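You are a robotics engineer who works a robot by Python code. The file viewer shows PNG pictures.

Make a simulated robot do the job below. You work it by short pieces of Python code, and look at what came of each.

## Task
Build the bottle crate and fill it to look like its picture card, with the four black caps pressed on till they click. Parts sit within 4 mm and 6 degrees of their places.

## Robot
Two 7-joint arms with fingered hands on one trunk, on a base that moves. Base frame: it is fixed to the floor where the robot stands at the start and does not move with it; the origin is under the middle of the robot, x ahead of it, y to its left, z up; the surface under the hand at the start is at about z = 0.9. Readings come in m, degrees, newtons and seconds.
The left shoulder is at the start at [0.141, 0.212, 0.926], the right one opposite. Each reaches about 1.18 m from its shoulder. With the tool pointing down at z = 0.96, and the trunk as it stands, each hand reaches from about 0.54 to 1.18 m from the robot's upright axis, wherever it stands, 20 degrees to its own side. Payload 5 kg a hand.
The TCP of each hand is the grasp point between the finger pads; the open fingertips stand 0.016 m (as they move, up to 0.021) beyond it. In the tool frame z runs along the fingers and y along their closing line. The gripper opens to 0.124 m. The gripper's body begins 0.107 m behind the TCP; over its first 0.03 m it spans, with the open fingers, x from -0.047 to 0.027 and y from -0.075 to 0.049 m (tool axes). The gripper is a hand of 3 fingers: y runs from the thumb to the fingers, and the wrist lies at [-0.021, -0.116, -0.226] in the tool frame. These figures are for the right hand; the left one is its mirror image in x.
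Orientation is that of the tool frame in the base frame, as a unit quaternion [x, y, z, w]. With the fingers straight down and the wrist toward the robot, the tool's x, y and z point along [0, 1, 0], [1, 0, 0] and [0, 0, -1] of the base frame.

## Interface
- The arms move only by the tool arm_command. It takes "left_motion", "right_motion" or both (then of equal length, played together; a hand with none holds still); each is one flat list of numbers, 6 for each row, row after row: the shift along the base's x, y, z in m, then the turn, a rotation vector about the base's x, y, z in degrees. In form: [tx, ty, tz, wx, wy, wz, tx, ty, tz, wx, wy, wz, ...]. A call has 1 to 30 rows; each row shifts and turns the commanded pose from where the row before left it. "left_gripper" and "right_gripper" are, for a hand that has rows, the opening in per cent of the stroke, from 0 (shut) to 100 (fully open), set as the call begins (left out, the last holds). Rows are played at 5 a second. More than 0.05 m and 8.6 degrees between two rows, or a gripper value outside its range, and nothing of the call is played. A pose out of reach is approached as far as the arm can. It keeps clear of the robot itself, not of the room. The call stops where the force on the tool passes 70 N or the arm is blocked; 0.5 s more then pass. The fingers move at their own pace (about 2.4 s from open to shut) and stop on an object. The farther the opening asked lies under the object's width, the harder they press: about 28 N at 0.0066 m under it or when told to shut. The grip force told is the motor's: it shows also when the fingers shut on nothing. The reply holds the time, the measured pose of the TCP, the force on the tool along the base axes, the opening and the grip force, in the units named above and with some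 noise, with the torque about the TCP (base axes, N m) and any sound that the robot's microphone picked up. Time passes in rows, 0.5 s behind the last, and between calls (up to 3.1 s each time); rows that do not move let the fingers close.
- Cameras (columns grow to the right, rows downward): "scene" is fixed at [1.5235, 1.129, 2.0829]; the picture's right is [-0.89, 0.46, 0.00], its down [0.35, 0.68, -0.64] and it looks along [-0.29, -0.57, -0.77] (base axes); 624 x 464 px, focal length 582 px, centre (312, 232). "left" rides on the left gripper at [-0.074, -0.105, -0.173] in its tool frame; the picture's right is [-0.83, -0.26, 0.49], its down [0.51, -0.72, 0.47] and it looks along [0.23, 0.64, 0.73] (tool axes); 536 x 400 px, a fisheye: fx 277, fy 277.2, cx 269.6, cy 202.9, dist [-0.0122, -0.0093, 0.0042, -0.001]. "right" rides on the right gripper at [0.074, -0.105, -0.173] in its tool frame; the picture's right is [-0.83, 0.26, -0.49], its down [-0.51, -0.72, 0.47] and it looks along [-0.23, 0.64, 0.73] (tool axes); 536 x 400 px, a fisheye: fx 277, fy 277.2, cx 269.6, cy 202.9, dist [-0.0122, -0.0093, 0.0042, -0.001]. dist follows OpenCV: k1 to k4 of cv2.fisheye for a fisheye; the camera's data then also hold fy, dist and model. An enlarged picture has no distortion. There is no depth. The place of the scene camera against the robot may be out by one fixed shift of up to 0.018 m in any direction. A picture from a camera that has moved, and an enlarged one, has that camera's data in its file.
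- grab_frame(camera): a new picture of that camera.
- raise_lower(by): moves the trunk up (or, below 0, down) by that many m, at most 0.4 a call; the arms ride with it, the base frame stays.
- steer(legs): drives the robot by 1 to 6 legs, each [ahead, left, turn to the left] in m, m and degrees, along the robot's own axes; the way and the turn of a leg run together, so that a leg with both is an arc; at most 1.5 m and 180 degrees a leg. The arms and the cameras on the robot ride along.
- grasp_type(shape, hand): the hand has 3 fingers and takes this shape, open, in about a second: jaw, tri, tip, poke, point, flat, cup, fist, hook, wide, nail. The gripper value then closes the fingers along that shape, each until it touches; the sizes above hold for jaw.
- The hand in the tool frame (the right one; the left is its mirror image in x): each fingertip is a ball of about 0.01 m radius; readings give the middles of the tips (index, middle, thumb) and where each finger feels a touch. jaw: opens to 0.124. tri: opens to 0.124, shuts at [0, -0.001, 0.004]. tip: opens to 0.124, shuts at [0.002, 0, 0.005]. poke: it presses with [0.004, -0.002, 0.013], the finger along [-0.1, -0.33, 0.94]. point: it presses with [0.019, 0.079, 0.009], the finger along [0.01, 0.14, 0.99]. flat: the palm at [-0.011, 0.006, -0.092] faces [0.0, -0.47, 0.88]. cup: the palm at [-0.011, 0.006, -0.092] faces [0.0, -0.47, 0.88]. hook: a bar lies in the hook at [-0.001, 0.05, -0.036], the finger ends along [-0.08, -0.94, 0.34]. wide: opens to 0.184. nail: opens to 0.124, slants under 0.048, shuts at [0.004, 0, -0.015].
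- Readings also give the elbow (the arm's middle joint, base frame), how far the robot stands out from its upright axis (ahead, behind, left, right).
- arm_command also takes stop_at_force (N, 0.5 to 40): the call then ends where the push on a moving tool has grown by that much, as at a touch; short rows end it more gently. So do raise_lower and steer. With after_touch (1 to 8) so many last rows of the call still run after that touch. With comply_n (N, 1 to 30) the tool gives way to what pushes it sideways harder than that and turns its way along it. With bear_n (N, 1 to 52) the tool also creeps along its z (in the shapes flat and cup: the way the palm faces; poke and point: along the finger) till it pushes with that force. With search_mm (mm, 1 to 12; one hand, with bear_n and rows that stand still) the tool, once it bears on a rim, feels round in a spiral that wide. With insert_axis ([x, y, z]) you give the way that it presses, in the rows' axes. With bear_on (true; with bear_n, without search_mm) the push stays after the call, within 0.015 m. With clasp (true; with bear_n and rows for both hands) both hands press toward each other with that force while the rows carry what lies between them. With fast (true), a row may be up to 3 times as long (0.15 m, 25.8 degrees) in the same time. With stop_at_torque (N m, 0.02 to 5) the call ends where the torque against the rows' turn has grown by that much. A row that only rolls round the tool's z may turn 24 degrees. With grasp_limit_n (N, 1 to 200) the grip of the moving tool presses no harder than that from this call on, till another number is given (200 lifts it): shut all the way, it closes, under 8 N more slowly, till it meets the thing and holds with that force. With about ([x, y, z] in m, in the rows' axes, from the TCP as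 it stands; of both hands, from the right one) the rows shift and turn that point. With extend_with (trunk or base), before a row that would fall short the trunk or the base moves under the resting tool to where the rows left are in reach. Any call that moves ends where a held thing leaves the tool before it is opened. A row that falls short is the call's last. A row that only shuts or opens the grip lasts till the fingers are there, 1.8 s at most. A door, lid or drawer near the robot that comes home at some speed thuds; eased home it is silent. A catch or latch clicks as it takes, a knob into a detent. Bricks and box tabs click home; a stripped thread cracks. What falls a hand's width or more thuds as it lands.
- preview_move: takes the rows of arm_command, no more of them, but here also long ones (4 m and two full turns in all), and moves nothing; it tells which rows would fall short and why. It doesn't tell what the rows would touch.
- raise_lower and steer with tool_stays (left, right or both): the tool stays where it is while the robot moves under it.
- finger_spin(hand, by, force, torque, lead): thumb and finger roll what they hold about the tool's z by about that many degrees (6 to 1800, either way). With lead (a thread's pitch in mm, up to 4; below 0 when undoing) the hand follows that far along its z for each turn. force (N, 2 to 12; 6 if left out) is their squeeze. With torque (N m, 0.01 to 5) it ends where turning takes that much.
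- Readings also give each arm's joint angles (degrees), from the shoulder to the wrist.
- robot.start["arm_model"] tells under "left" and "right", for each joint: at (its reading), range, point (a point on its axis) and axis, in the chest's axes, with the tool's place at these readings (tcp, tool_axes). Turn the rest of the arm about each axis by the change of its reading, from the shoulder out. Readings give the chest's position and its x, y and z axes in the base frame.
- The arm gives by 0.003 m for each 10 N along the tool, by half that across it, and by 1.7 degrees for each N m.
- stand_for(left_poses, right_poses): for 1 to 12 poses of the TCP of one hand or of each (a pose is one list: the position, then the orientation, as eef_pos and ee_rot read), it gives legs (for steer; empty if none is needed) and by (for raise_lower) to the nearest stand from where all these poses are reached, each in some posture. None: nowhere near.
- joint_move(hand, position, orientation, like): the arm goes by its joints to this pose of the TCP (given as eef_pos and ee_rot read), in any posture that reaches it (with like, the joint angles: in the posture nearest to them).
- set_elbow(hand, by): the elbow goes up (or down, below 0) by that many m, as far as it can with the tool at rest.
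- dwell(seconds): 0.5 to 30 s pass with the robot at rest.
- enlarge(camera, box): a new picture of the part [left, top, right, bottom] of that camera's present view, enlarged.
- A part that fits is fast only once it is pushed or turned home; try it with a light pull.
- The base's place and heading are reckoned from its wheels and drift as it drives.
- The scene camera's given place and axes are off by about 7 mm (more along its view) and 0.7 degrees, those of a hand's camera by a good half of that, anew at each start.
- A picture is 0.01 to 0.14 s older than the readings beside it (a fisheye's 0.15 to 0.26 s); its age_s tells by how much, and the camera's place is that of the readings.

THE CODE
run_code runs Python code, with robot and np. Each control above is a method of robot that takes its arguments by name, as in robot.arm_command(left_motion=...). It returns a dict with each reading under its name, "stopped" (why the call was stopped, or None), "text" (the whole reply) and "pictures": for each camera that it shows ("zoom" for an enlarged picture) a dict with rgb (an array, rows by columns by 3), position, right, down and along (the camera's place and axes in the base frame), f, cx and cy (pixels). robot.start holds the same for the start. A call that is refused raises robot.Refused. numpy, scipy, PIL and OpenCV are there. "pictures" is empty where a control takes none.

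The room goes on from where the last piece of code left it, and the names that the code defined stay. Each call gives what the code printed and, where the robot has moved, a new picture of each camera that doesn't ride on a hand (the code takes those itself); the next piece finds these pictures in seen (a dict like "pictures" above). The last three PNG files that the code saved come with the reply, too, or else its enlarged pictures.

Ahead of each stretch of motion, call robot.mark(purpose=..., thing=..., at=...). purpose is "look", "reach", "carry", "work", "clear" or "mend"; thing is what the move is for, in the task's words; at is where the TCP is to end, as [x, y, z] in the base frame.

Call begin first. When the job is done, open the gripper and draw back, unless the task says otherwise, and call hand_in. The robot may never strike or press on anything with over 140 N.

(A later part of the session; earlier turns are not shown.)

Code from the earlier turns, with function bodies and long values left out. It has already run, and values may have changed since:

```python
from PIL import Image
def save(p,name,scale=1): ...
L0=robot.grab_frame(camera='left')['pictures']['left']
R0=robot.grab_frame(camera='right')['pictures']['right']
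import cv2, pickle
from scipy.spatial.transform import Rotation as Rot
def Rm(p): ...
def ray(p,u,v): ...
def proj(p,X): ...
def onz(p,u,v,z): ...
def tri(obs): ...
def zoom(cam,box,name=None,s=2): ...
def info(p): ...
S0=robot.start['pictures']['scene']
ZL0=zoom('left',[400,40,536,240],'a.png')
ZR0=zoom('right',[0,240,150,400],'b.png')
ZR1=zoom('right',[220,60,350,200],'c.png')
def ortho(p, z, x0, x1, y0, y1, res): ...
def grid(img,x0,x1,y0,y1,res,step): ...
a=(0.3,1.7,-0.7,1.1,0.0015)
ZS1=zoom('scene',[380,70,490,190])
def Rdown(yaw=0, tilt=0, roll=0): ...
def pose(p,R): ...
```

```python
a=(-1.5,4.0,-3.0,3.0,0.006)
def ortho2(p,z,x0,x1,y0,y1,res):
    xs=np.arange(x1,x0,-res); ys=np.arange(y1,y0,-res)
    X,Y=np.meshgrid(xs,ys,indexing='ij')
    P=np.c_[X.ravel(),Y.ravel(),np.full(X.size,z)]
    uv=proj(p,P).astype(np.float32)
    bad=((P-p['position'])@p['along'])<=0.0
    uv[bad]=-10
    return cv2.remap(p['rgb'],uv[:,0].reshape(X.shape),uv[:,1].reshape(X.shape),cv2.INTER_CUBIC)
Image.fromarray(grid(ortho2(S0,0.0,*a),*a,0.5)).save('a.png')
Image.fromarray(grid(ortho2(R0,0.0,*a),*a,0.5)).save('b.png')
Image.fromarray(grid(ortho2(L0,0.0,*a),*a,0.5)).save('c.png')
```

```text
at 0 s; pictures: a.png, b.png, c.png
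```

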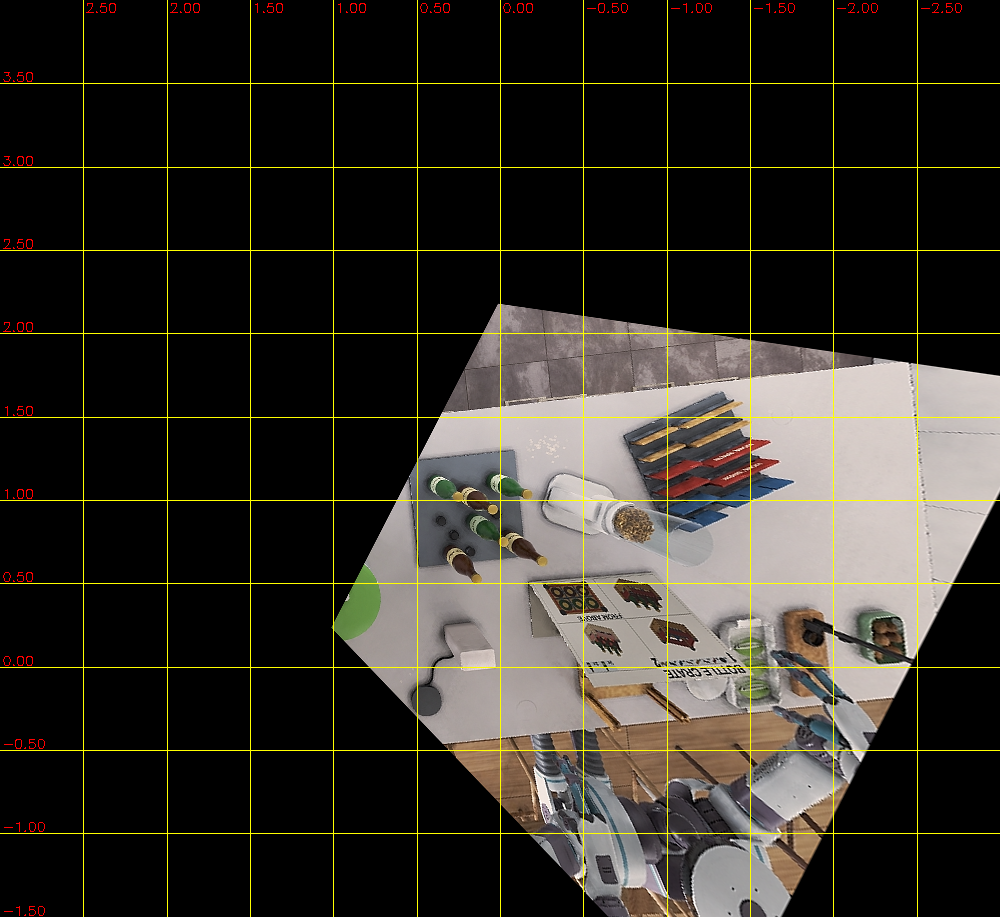

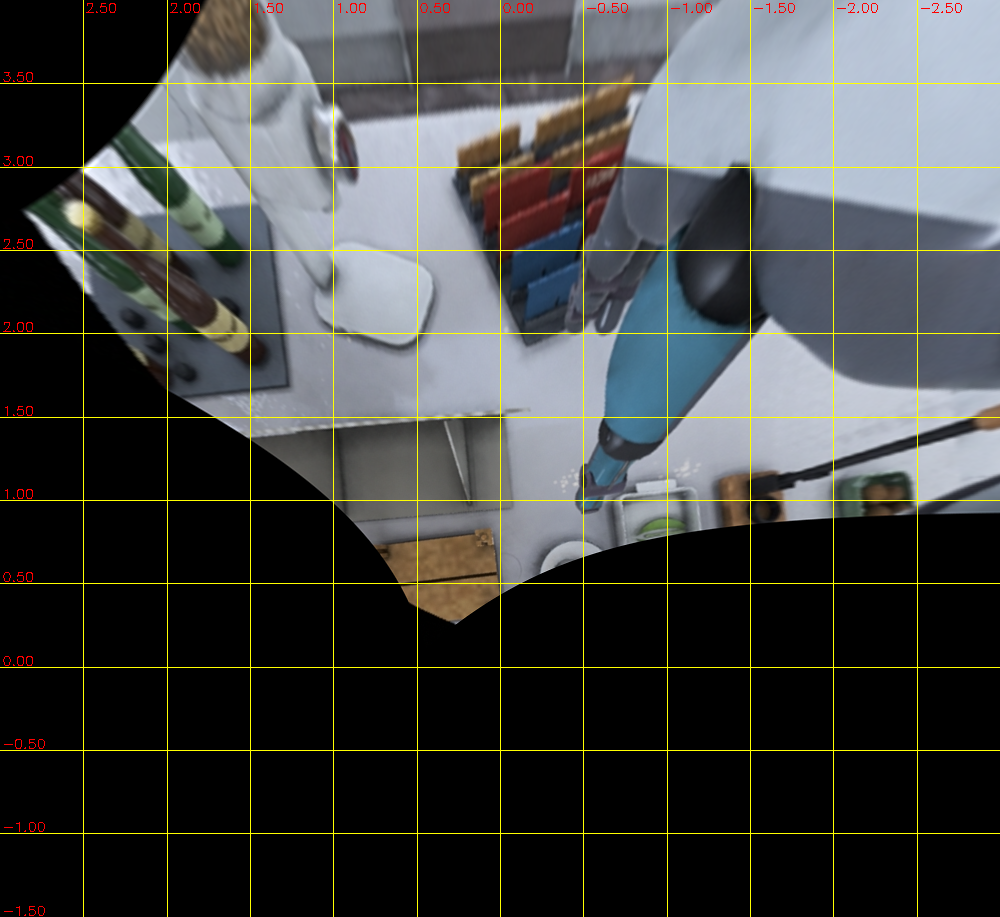

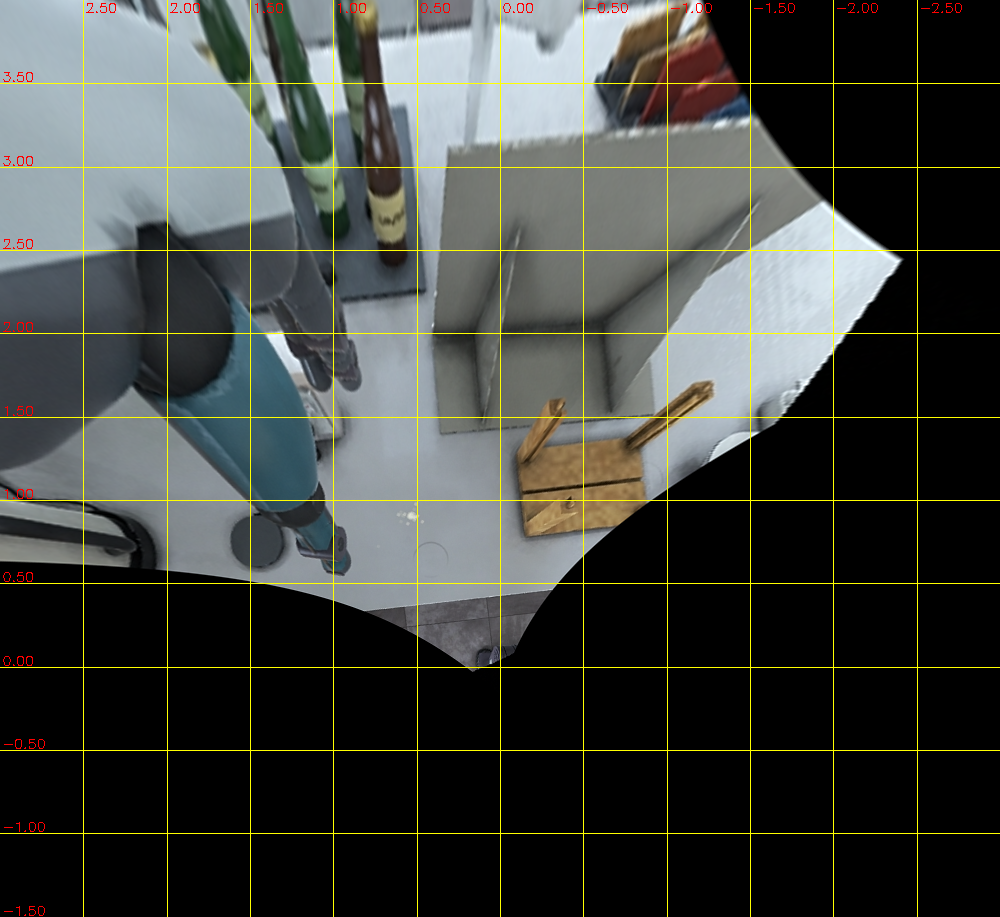

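```python
ST=dict(robot.start)
def cur(hand):
    return np.array(ST[hand+'_eef_pos'],float),Rot.from_quat(ST[hand+'_ee_rot'])
def rowto(p0,R0_,p1,R1):
    return list(np.array(p1)-p0)+list((R1*R0_.inv()).as_rotvec(degrees=True))
p0,Q0=cur('right')
for tgt,R in [([1.10,-0.25,0.96],Rdown(0)),([1.15,-0.25,0.96],Rdown(0)),([1.2,-0.25,0.96],Rdown(0)),([1.25,-0.25,0.96],Rdown(0)),([1.15,-0.25,0.96],Rdown(22)),([1.25,-0.25,0.96],Rdown(22,30)),([1.3,-0.25,0.96],Rdown(22,45)),([1.51,-0.19,0.95],Rdown(22))]:
    r=robot.preview_move(right_motion=[float(x) for x in rowto(p0,Q0,tgt,R)])
    print(tgt,r['text'])
```

```text
[1.1, -0.25, 0.96] every row is in reach
right fingertips at the last pose, as now bent (base frame): [[1.171, -0.24, 0.956], [1.172, -0.265, 0.955], [1.028, -0.249, 0.958]]
[1.15, -0.25, 0.96] right hand would fall short: row 1 (row 1: the arm is stretched; short by 0.013 m and 0.0 degrees; no clear posture reaches the last pose from here; it does with the base 0.1 m ahead and 0.0 to the left; it does with the tool turned by [21.0, -21.0, 0.0] degrees about the base axes; with extend_with the robot looks for a place from which the rows are in reach)
right fingertips at the last pose, as now bent (base frame): [[1.221, -0.24, 0.956], [1.222, -0.265, 0.955], [1.078, -0.249, 0.958]]
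[1.2, -0.25, 0.96] right hand would fall short: row 1 (row 1: the arm is stretched; short by 0.09 m and 0.0 degrees; no clear posture reaches the last pose from here; it does with the base 0.2 m ahead and 0.0 to the left; with extend_with the robot looks for a place from which the rows are in reach)
right fingertips at the last pose, as now bent (base frame): [[1.271, -0.24, 0.956], [1.272, -0.265, 0.955], [1.128, -0.249, 0.958]]
[1.25, -0.25, 0.96] right hand would fall short: row 1 (row 1: the arm is stretched; short by 0.158 m and 0.0 degrees; no clear posture reaches the last pose from here; it does with the base 0.2 m ahead and 0.0 to the left; with extend_with the robot looks for a place from which the rows are in reach)
right fingertips at the last pose, as now bent (base frame): [[1.321, -0.24, 0.956], [1.322, -0.265, 0.955], [1.178, -0.249, 0.958]]
[1.15, -0.25, 0.96] right hand would fall short: row 1 (row 1: the arm is stretched; short by 0.042 m and 2.0 degrees; no clear posture reaches the last pose from here; it does with the base 0.1 m ahead and 0.0 to the left; it does with the tool turned by [11.0, -28.0, 0.0] degrees about the base axes; with extend_with the robot looks for a place from which the rows are in reach)
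right fingertips at the last pose, as now bent (base frame): [[1.212, -0.214, 0.956], [1.222, -0.237, 0.955], [1.083, -0.276, 0.958]]
[1.25, -0.25, 0.96] right hand would fall short: row 1 (row 1: the arm is stretched; short by 0.031 m and 2.0 degrees; no clear posture reaches the last pose from here; it does with the base 0.1 m ahead and 0.0 to the left; with extend_with the robot looks for a place from which the rows are in reach)
right fingertips at the last pose, as now bent (base frame): [[1.305, -0.217, 0.992], [1.316, -0.24, 0.992], [1.193, -0.272, 0.922]]
[1.3, -0.25, 0.96] right hand would fall short: row 1 (row 1: the arm is stretched; short by 0.05 m and 4.0 degrees; no clear posture reaches the last pose from here; it does with the base 0.2 m ahead and 0.0 to the left; with extend_with the robot looks for a place from which the rows are in reach)
right fingertips at the last pose, as now bent (base frame): [[1.346, -0.221, 1.007], [1.356, -0.244, 1.007], [1.254, -0.268, 0.908]]
[1.51, -0.19, 0.95] right hand would fall short: row 1 (row 1: the arm is stretched; short by 0.455 m and 14.0 degrees; no clear posture reaches the last pose from here; it does with the base 0.45 m ahead and 0.0 to the left; with extend_with the robot looks for a place from which the rows are in reach)
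right fingertips at the last pose, as now bent (base frame): [[1.572, -0.154, 0.946], [1.582, -0.177, 0.945], [1.443, -0.216, 0.948]]
at 0 s; pictures: scene
```

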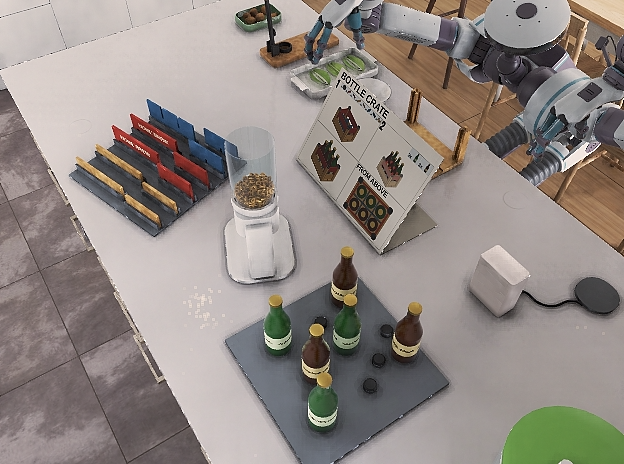

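```python
ZS2=zoom('scene',[350,0,624,260],'a.png')
ZS3=zoom('scene',[200,0,400,110],'b.png')
ZR2=zoom('right',[300,300,500,400],'c.png')
```

```text
at 0 s; pictures: a.png, b.png, c.png
```

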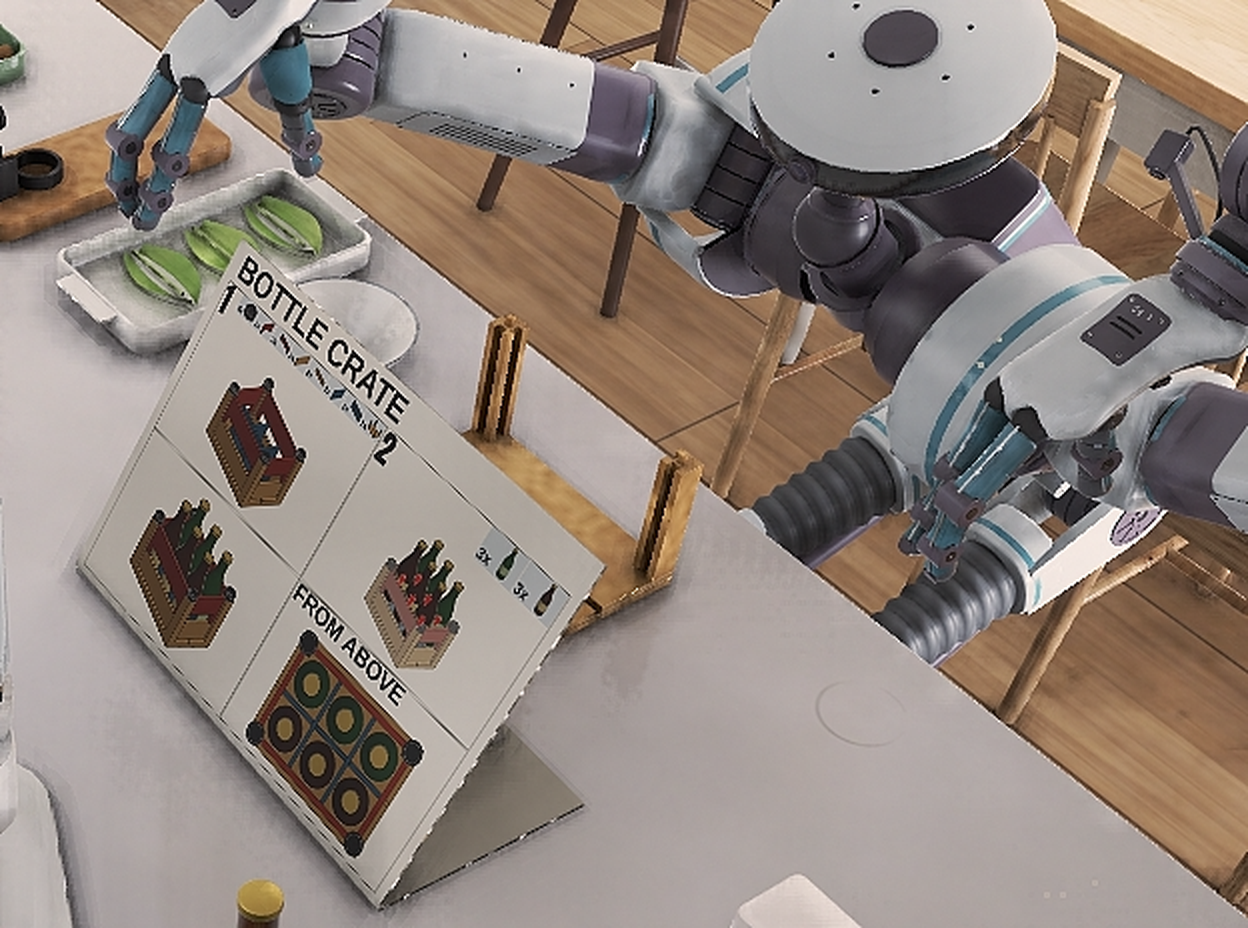

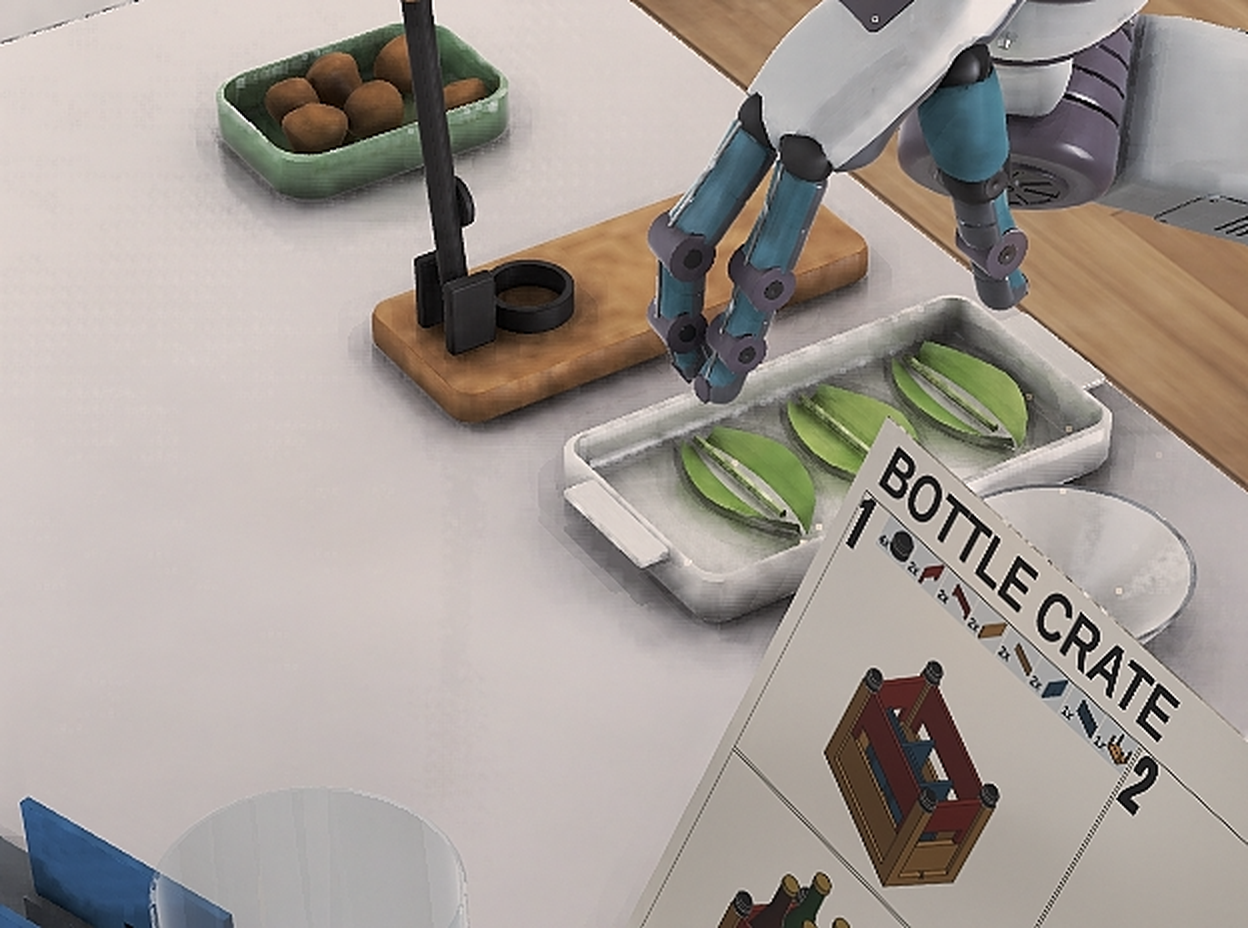

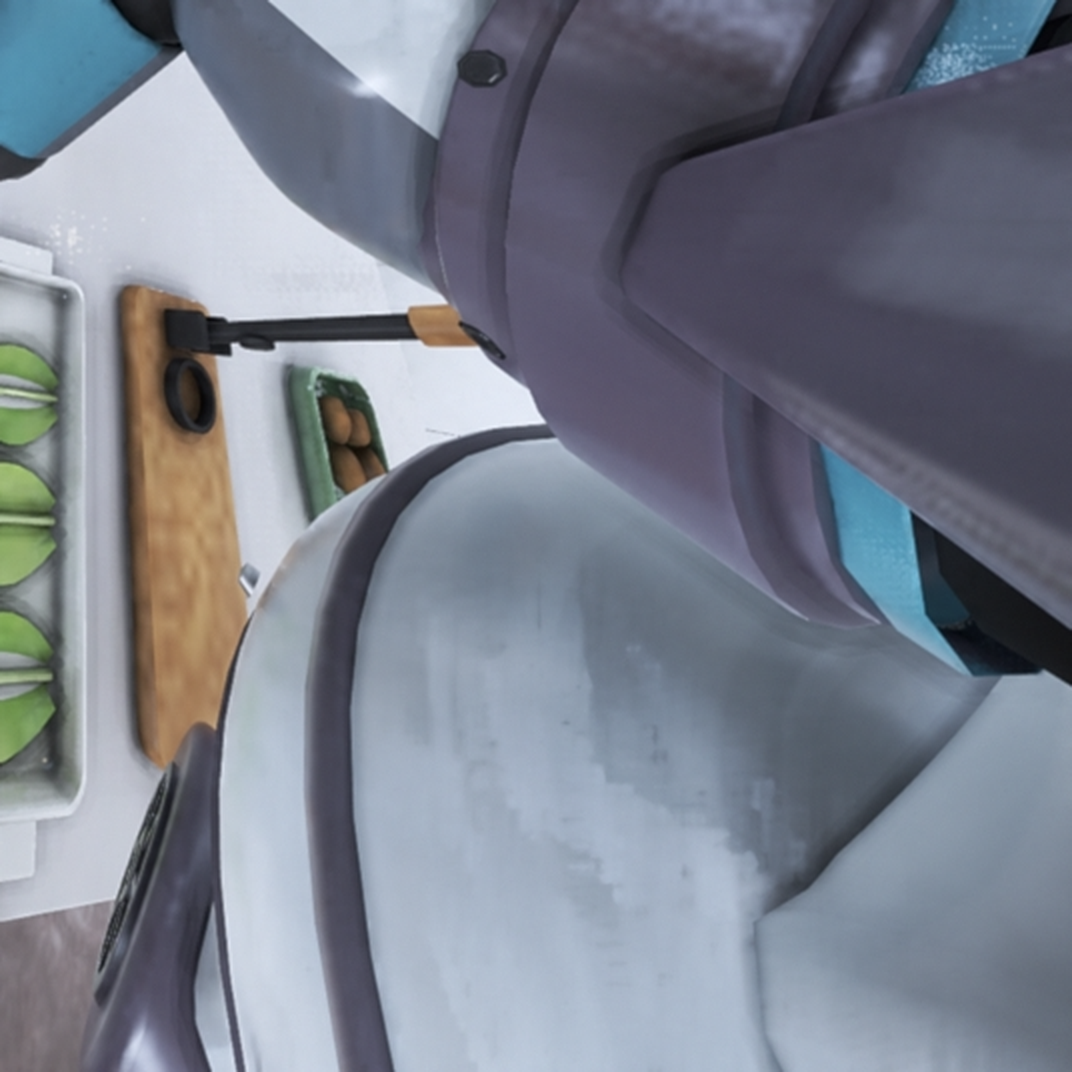

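```python
for uv in [(486,208),(608,314),(716,495),(1008,720),(790,360)]:
    print('floor',uv,onz(ZS2,uv[0]/2,uv[1]/2,0.0))
for z in [0.75,0.8,0.85,0.9]:
    print('chair top',z,onz(ZS2,1110/2,75/2,z),' table edge',onz(ZS2,1150/2,60/2,z))
print('lever',tri([(ZS3,417/2,3/2),(ZR2,410/2,326/2)]),tri([(ZS3,470/2,283/2),(ZR2,205/2,330/2)]))
AM=robot.start['arm_model']
def fk(hand,q,chest=None):
    m=AM[hand]; T=np.eye(4); pts=[]
    for i in range(7):
        a=np.array(m['axis'][i],float); a/=np.linalg.norm(a); p=np.array(m['point'][i],float)
        pts.append((T@np.r_[p,1])[:3])
        R=Rot.from_rotvec(a*np.radians(q[i]-m['at'][i])).as_matrix()
        Ti=np.eye(4);Ti[:3,:3]=R;Ti[:3,3]=p-R@p
        T=T@Ti
    pos=(T@np.r_[m['tcp'],1])[:3]; R=T[:3,:3]@np.array(m['tool_axes']).T
    pts=np.array(pts)
    if chest is None: chest=(np.array(ST['chest position']),np.array(ST['chest axes']).T)
    cp,cR=chest
    return cp+cR@pos,Rot.from_matrix(cR@R),pts@cR.T+cp
for h in ['left','right']:
    p,R,pts=fk(h,ST[h+'_joint angles']);print(p,R.as_quat());print(pts)
print(robot.start['text'])
```

```text
floor (486, 208) [-0.4709 -1.4031  0.    ]
floor (608, 314) [-0.4809 -1.0545  0.    ]
floor (716, 495) [-0.3607 -0.6085  0.    ]
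floor (1008, 720) [-0.4289 -0.0504  0.    ]
floor (790, 360) [-0.6702 -0.8192  0.    ]
chair top 0.75 [-0.576  -0.3816  0.75  ]  table edge [-0.6441 -0.3851  0.75  ]
chair top 0.8 [-0.4972 -0.3249  0.8   ]  table edge [-0.5628 -0.3283  0.8   ]
chair top 0.85 [-0.4185 -0.2683  0.85  ]  table edge [-0.4815 -0.2715  0.85  ]
chair top 0.9 [-0.3397 -0.2116  0.9   ]  table edge [-0.4002 -0.2147  0.9   ]
lever (array([ 0.851 , -0.489 ,  1.1302]), [0.011512988549638562, 0.01151298854963836]) (array([ 0.8364, -0.4655,  0.9807]), [0.010762691764883224, 0.010762691764883087])
[0.5398 0.4888 1.1751] [ 0.707   0.7073 -0.0006 -0.0003]
[[0.1406 0.1281 0.9252]
 [0.1406 0.2119 0.9252]
 [0.1302 0.3475 0.971 ]
 [0.1299 0.657  1.104 ]
 [0.2261 0.6314 1.2105]
 [0.4243 0.5101 1.4007]
 [0.4574 0.5101 1.3568]]
[ 0.828  -0.058   1.1828] [ 0.7069  0.7073 -0.      0.0001]
[[ 0.1406 -0.1278  0.9252]
 [ 0.1406 -0.2115  0.9252]
 [ 0.2691 -0.2604  0.9659]
 [ 0.5717 -0.3481  1.0853]
 [ 0.6378 -0.2739  1.192 ]
 [ 0.7122 -0.0793  1.4082]
 [ 0.7454 -0.0793  1.3644]]
t: 0.0
left_eef_pos: [0.5411, 0.4892, 1.177]
left_ee_rot: [0.707, 0.707, 0.0, 0.001]
left_force: [-0.7, 0.3, -0.4]
left_torque: [-0.03, 0.02, 0.0]
left_width: 0.1233
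left_grip_force: 0.1
left_shape: jaw
left_fingertips: [[-0.0093, 0.0711, 0.0037], [0.0161, 0.0717, 0.0056], [-0.0001, -0.0725, 0.0024]]
left_joint angles: [56.8, 109.1, 36.5, 103.1, 109.5, -96.3, 24.0]
left_elbow: [0.133, 0.6551, 1.1059]
right_eef_pos: [0.8296, -0.0594, 1.183]
right_ee_rot: [0.707, 0.707, 0.0, 0.0]
right_force: [0.0, -1.0, -0.6]
right_torque: [-0.01, 0.03, 0.01]
right_width: 0.1236
right_grip_force: 0.1
right_shape: jaw
right_fingertips: [[0.0089, 0.071, 0.0047], [-0.0161, 0.0719, 0.0051], [0.0001, -0.0716, 0.0022]]
right_joint angles: [151.7, 19.9, -51.3, 78.1, 63.1, -115.2, 45.7]
right_elbow: [0.5745, -0.3473, 1.0834]
trunk travel left (down, up): [-0.125, 0.438]
robot x, y, heading: [-0.0005, -0.0007, -0.1]
stands out: [0.925, 0.306, 0.744, 0.445]
chest position: [0.1262, 0.0002, 0.9391]
chest axes: [[0.7178, 0.0, -0.6962], [0.0, 1.0, 0.0], [0.6962, 0.0, 0.7178]]
at 0 s; pictures: none, as the robot has not moved
```

```python
print('card top right',tri([(ZL0,650/2,302/2),(ZS3,890/2,419/2),(R0,436/2,457/2)]))
print('card top left',tri([(ZL0,107/2,748/2),(ZS2,602/2,573/2)]))
print('card bottom left',tri([(ZL0,160/2,868/2),(ZS2,380/2,905/2)]))
print('card foot',tri([(ZL0,230/2,950/2),(ZS2,583/2,806/2)]))
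ZS4=zoom('scene',[180,110,340,310],'a.png')
ZR3=zoom('right',[0,0,210,135],'b.png')
ZL1=zoom('left',[140,0,330,160],'c.png')
```

```text
card top right (array([ 0.8361, -0.0178,  1.1714]), [0.005140593699878783, 0.006749849034377314, 0.006347799346663883])
card top left (array([0.805 , 0.3959, 1.1637]), [0.004902776191990651, 0.004902776191990693])
card bottom left (array([0.9449, 0.4035, 0.9032]), [0.009245067477881702, 0.00924506747788171])
card foot (array([0.7594, 0.388 , 0.9012]), [0.006195502709911385, 0.006195502709911513])
at 0 s; pictures: a.png, b.png, c.png
```

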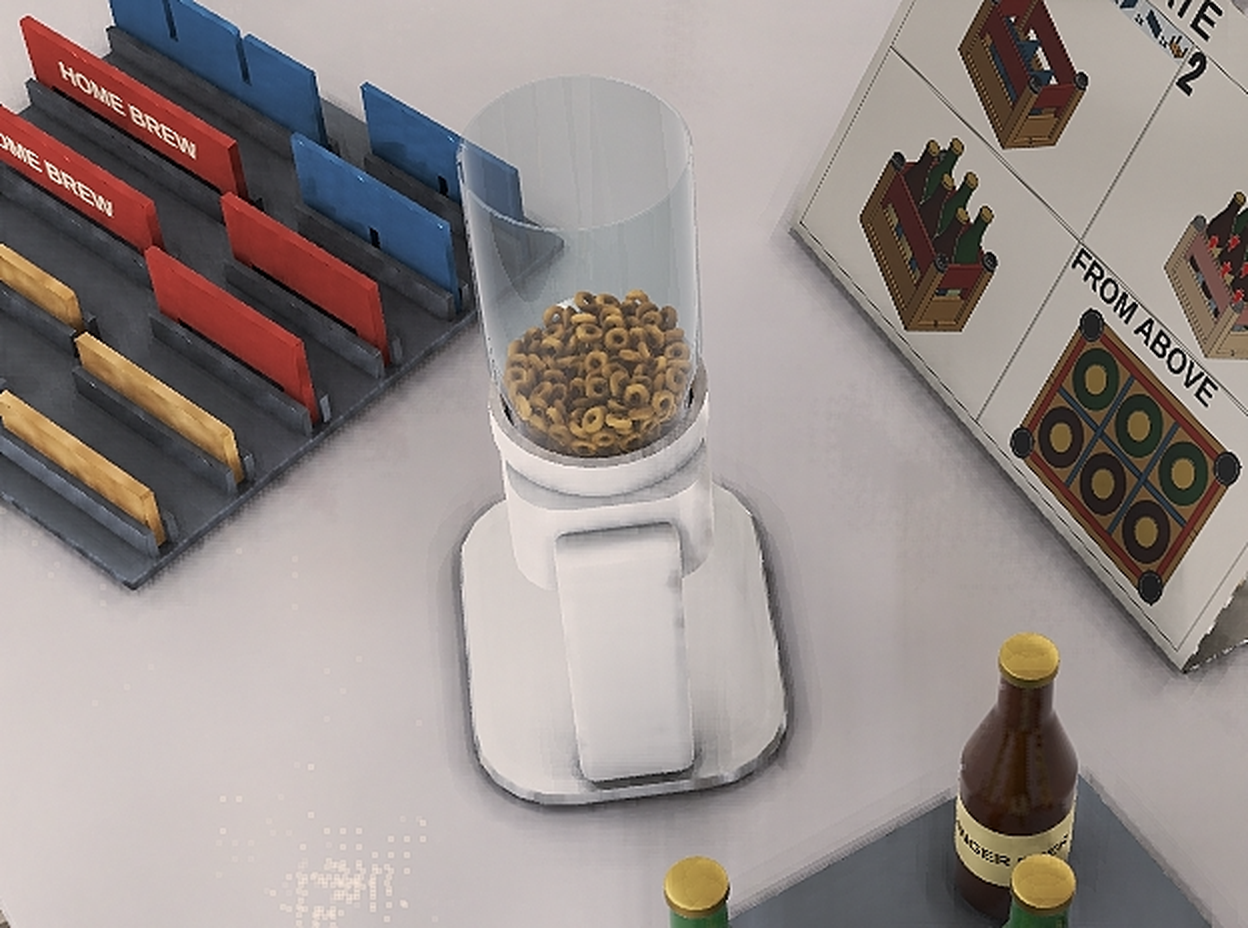

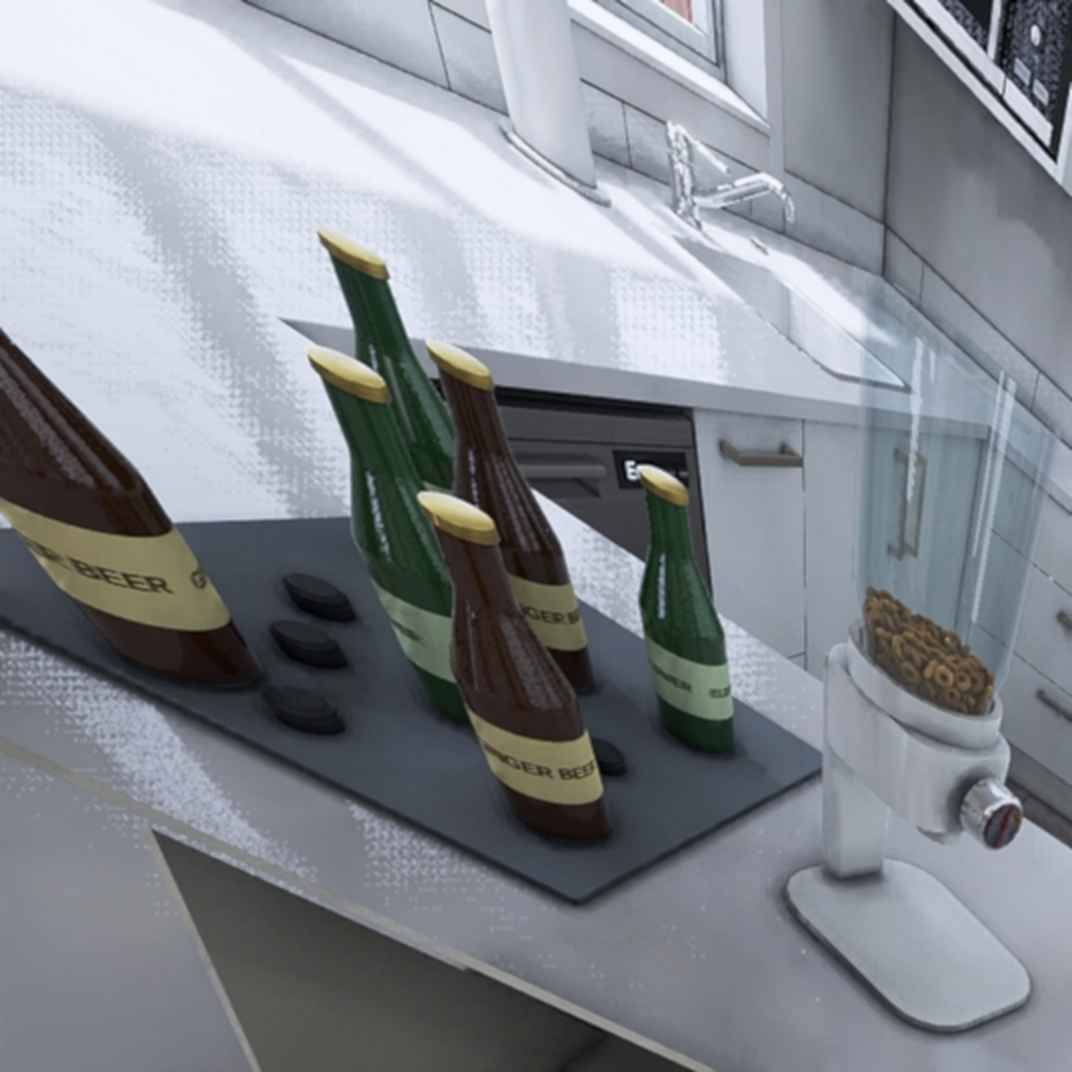

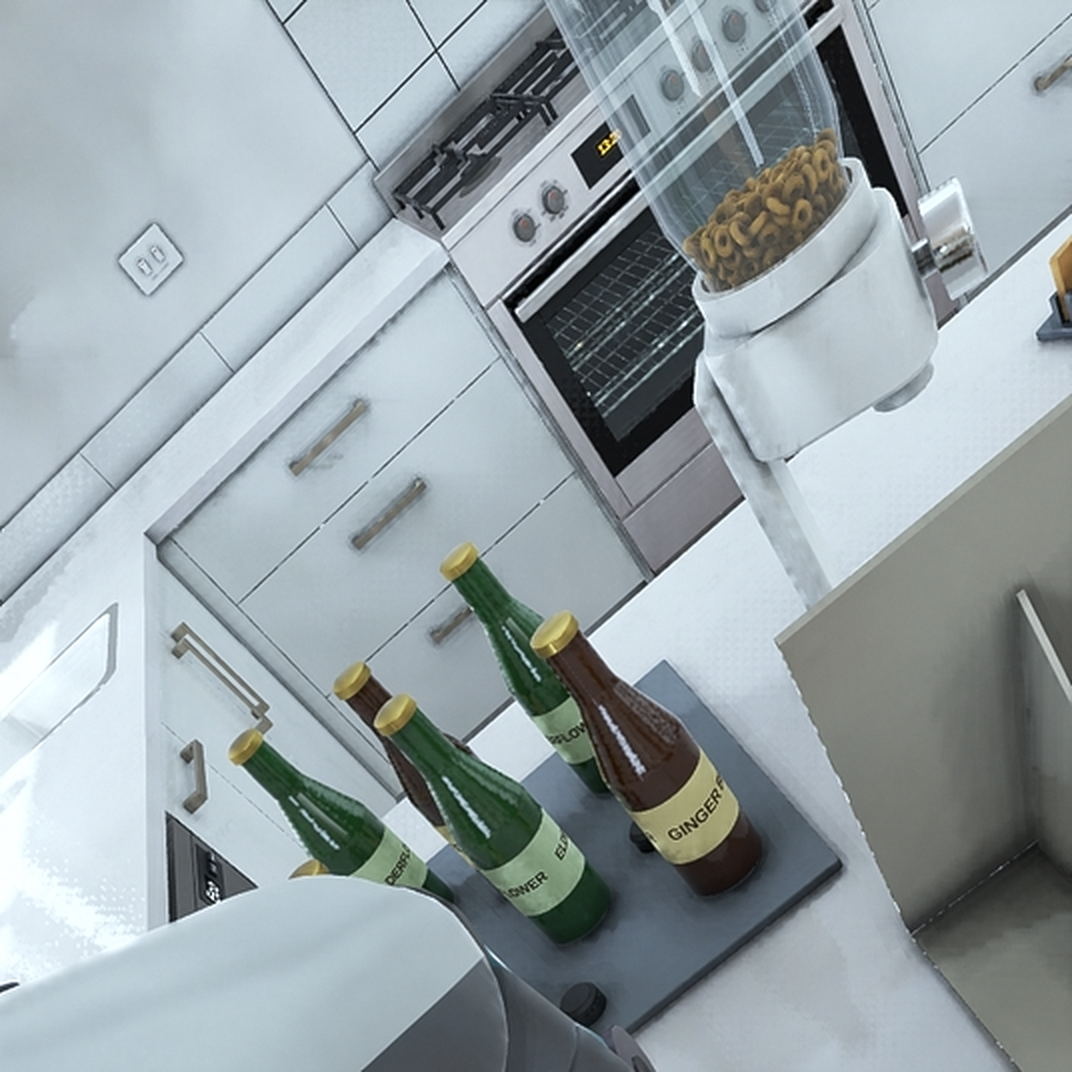

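```python
ZS5=zoom('scene',[215,235,460,464])
def T2(*o): 
    X,e=tri([(p,u/2,v/2) for p,u,v in o]); return X,np.round(e,4)
print('knob',T2((ZR3,992,815),(ZL1,950,240)))
print('hopper ring ctr',T2((ZR3,928,680),(ZL1,778,245),(ZS4,598,405)))
for z in [1.25,1.3,1.33]: print('hopper top',z,onz(ZS4,578/2,153/2,z))
print('base',[onz(ZS4,u/2,v/2,0.91) for u,v in [(462,545),(480,765),(540,797),(740,778),(788,715),(745,500)]])
print('B1',T2((ZS5,663,68),(ZR3,457,513),(ZL1,553,630)))
print('G1',T2((ZS5,372,264),(ZR3,662,482),(ZL1,458,559)))
print('G2',T2((ZS5,676,262),(ZR3,348,370),(ZL1,394,711)))
print('B2',T2((ZS5,540,384),(ZR3,459,361),(ZL1,351,677)))
print('G3',T2((ZS5,571,585),(ZR3,352,250),(ZL1,245,744)))
print('mat corner',T2((ZS5,167,428),(ZL1,666,661)),T2((ZS5,710,168),(ZR3,578,899),(ZL1,841,865)))
print('rack corner',onz(ZS4,132/2,586/2,0.905),onz(ZS4,565/2,240/2,0.905))
```

```text
knob (array([1.1957, 0.2032, 1.0873]), array([0.0017, 0.0017]))
hopper ring ctr (array([1.2254, 0.2786, 1.1325]), array([0.0037, 0.0043, 0.0071]))
hopper top 1.25 [1.2074 0.2247 1.25  ]
hopper top 1.3 [1.2263 0.279  1.3   ]
hopper top 1.33 [1.2377 0.3116 1.33  ]
base [array([1.2703, 0.1339, 0.91  ]), array([1.3192, 0.2825, 0.91  ]), array([1.2988, 0.3164, 0.91  ]), array([1.1994, 0.3537, 0.91  ]), array([1.1582, 0.3279, 0.91  ]), array([1.1118, 0.177 , 0.91  ])]
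B1 (array([1.1011, 0.4855, 1.0973]), array([0.0078, 0.0028, 0.0074]))
G1 (array([1.2893, 0.529 , 1.0976]), array([0.0095, 0.0038, 0.0081]))
G2 (array([1.1551, 0.595 , 1.0972]), array([0.0081, 0.003 , 0.0085]))
B2 (array([1.2466, 0.6255, 1.0972]), array([0.0082, 0.0036, 0.008 ]))
G3 (array([1.2812, 0.7228, 1.0964]), array([0.0083, 0.0043, 0.0084]))
mat corner (array([1.3951, 0.4569, 0.9076]), array([0.008, 0.008])) (array([1.0378, 0.429 , 0.907 ]), array([0.0045, 0.0082, 0.0061]))
rack corner [1.4466 0.0727 0.905 ] [ 1.1165 -0.0775  0.905 ]
at 0 s; pictures: 041_zoom.png
```

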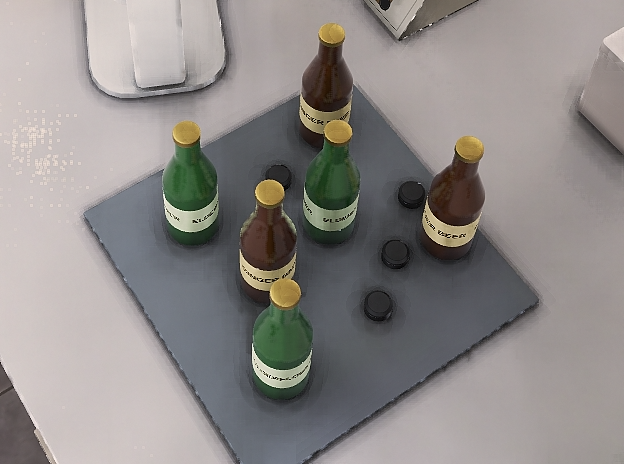

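```python
LOG=[]
def upd(r,show=True):
    global ST
    for k,v in r.items():
        if k not in('pictures',): ST[k]=v
    LOG.append({k:v for k,v in r.items() if k!='pictures'})
    if show: print(r['text'])
    return r
robot.mark(purpose='reach',thing='crate base',at=[0.83,-0.06,1.26])
r=upd(robot.raise_lower(by=0.08))
```

```text
t: 1.6
left_eef_pos: [0.5416, 0.4898, 1.2541]
left_ee_rot: [0.707, 0.707, -0.003, -0.003]
left_force: [0.4, -0.5, -0.7]
left_torque: [-0.02, 0.01, 0.01]
left_width: 0.1233
left_grip_force: 0.1
left_shape: jaw
left_fingertips: [[-0.0093, 0.0711, 0.0037], [0.0161, 0.0717, 0.0056], [-0.0001, -0.0725, 0.0024]]
left_joint angles: [53.5, 112.6, 29.9, 101.9, 111.4, -90.6, 22.2]
left_elbow: [0.0984, 0.6493, 1.2129]
right_eef_pos: [0.8312, -0.0599, 1.2604]
right_ee_rot: [0.708, 0.707, -0.002, 0.002]
right_force: [0.3, -0.5, 0.5]
right_torque: [0.02, 0.07, 0.01]
right_width: 0.1237
right_grip_force: 0.1
right_shape: jaw
right_fingertips: [[0.0089, 0.071, 0.0047], [-0.0161, 0.0719, 0.0051], [0.0001, -0.0716, 0.0022]]
right_joint angles: [144.8, 17.6, -48.2, 75.1, 57.6, -115.2, 42.0]
right_elbow: [0.5576, -0.3317, 1.1595]
trunk travel left (down, up): [-0.205, 0.358]
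robot x, y, heading: [-0.0004, -0.0007, -0.1]
stands out: [0.927, 0.303, 0.736, 0.427]
chest position: [0.1033, 0.0002, 1.0269]
chest axes: [[0.7675, -0.0001, -0.641], [0.0001, 1.0, -0.0001], [0.641, 0.0, 0.7675]]
at 2 s; pictures: scene
```

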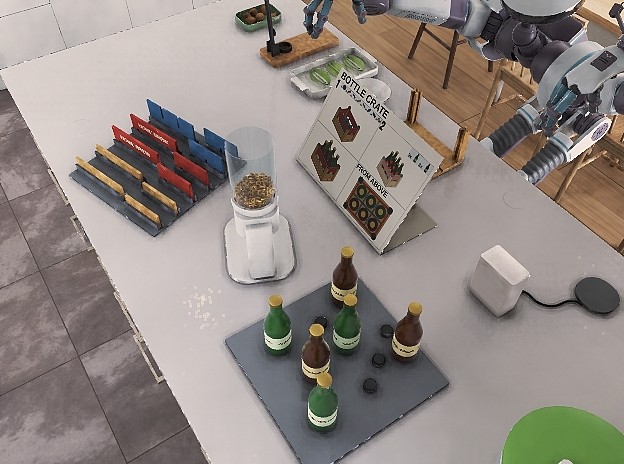

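```python
ZL_b=zoom('left',[400,40,536,240]); ZR_b=zoom('right',[0,240,150,400])
r=upd(robot.raise_lower(by=0.27,tool_stays='both'))
L1=robot.grab_frame(camera='left')['pictures']['left']; save(L1,'a.png',1.5)
R1=robot.grab_frame(camera='right')['pictures']['right']; save(R1,'b.png',1.5)
```

```text
t: 6.4
left_eef_pos: [0.5408, 0.4883, 1.2539]
left_ee_rot: [0.708, 0.706, -0.002, -0.001]
left_force: [-0.2, 0.1, -0.8]
left_torque: [-0.01, -0.02, 0.01]
left_width: 0.1233
left_grip_force: 0.0
left_shape: jaw
left_fingertips: [[-0.0093, 0.0711, 0.0037], [0.0161, 0.0717, 0.0056], [-0.0001, -0.0725, 0.0024]]
left_joint angles: [43.3, 75.8, 16.8, 121.8, 78.5, -97.3, 26.9]
left_elbow: [0.1298, 0.6774, 1.2009]
right_eef_pos: [0.8304, -0.0596, 1.2614]
right_ee_rot: [0.708, 0.706, -0.003, -0.002]
right_force: [0.0, 0.4, -0.8]
right_torque: [-0.03, 0.01, -0.07]
right_width: 0.1237
right_grip_force: 0.1
right_shape: jaw
right_fingertips: [[0.0089, 0.071, 0.0047], [-0.0161, 0.0719, 0.0051], [0.0001, -0.0716, 0.0022]]
right_joint angles: [107.3, 26.5, -56.9, 90.7, 52.7, -99.4, 49.9]
right_elbow: [0.5009, -0.3971, 1.2666]
trunk travel left (down, up): [-0.475, 0.088]
robot x, y, heading: [-0.0005, -0.0007, -0.1]
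stands out: [0.925, 0.26, 0.766, 0.493]
chest position: [0.0409, -0.0007, 1.294]
chest axes: [[0.9224, 0.0, -0.3862], [0.0, 1.0, 0.0], [0.3862, 0.0, 0.9224]]
at 6 s; pictures: scene, a.png, b.png
```

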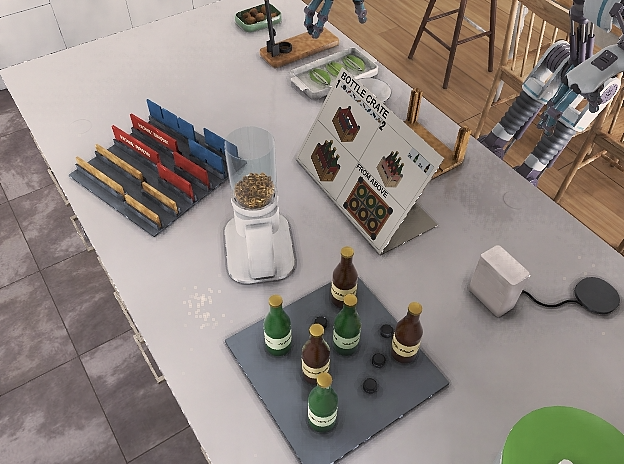

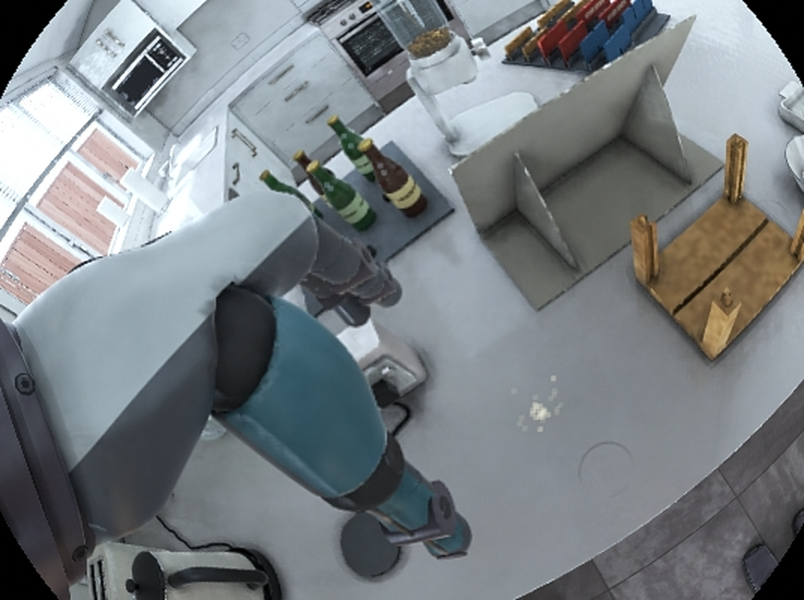

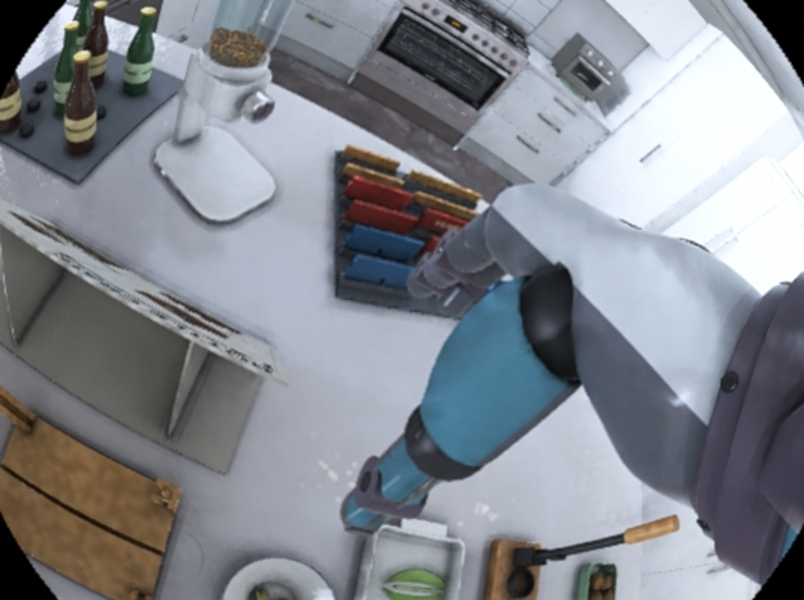

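```python
for i in range(4):
    r=robot.grab_frame(camera='left'); p=r['pictures']['left']
    print(list(r.keys()) if i==0 else '',r.get('t'),r.get('left_eef_pos'),r.get('left_ee_rot'),p['position'],p['along'],p['right'])
print(r['text'])
r=robot.enlarge(camera='left',box=[400,40,536,240]);print(r['text'],list(r.keys()))
```

```text
['stopped', 'text', 'taken', 'pictures'] None None None [0.4358 0.4143 1.4278] [ 0.6371  0.2323 -0.7348] [-0.2653 -0.8291 -0.4921]
 None None None [0.4358 0.4143 1.4278] [ 0.6371  0.2323 -0.7348] [-0.2653 -0.8291 -0.4921]
 None None None [0.4358 0.4143 1.4278] [ 0.6371  0.2323 -0.7348] [-0.2653 -0.8291 -0.4921]
 None None None [0.4358 0.4143 1.4278] [ 0.6371  0.2323 -0.7348] [-0.2653 -0.8291 -0.4921]
taken
0.82 times; it has an f, cx and cy of its own ['stopped', 'text', '0.82 times; it has an f, cx and cy of its own', 'pictures']
at 6 s; pictures: 054_zoom.png
```

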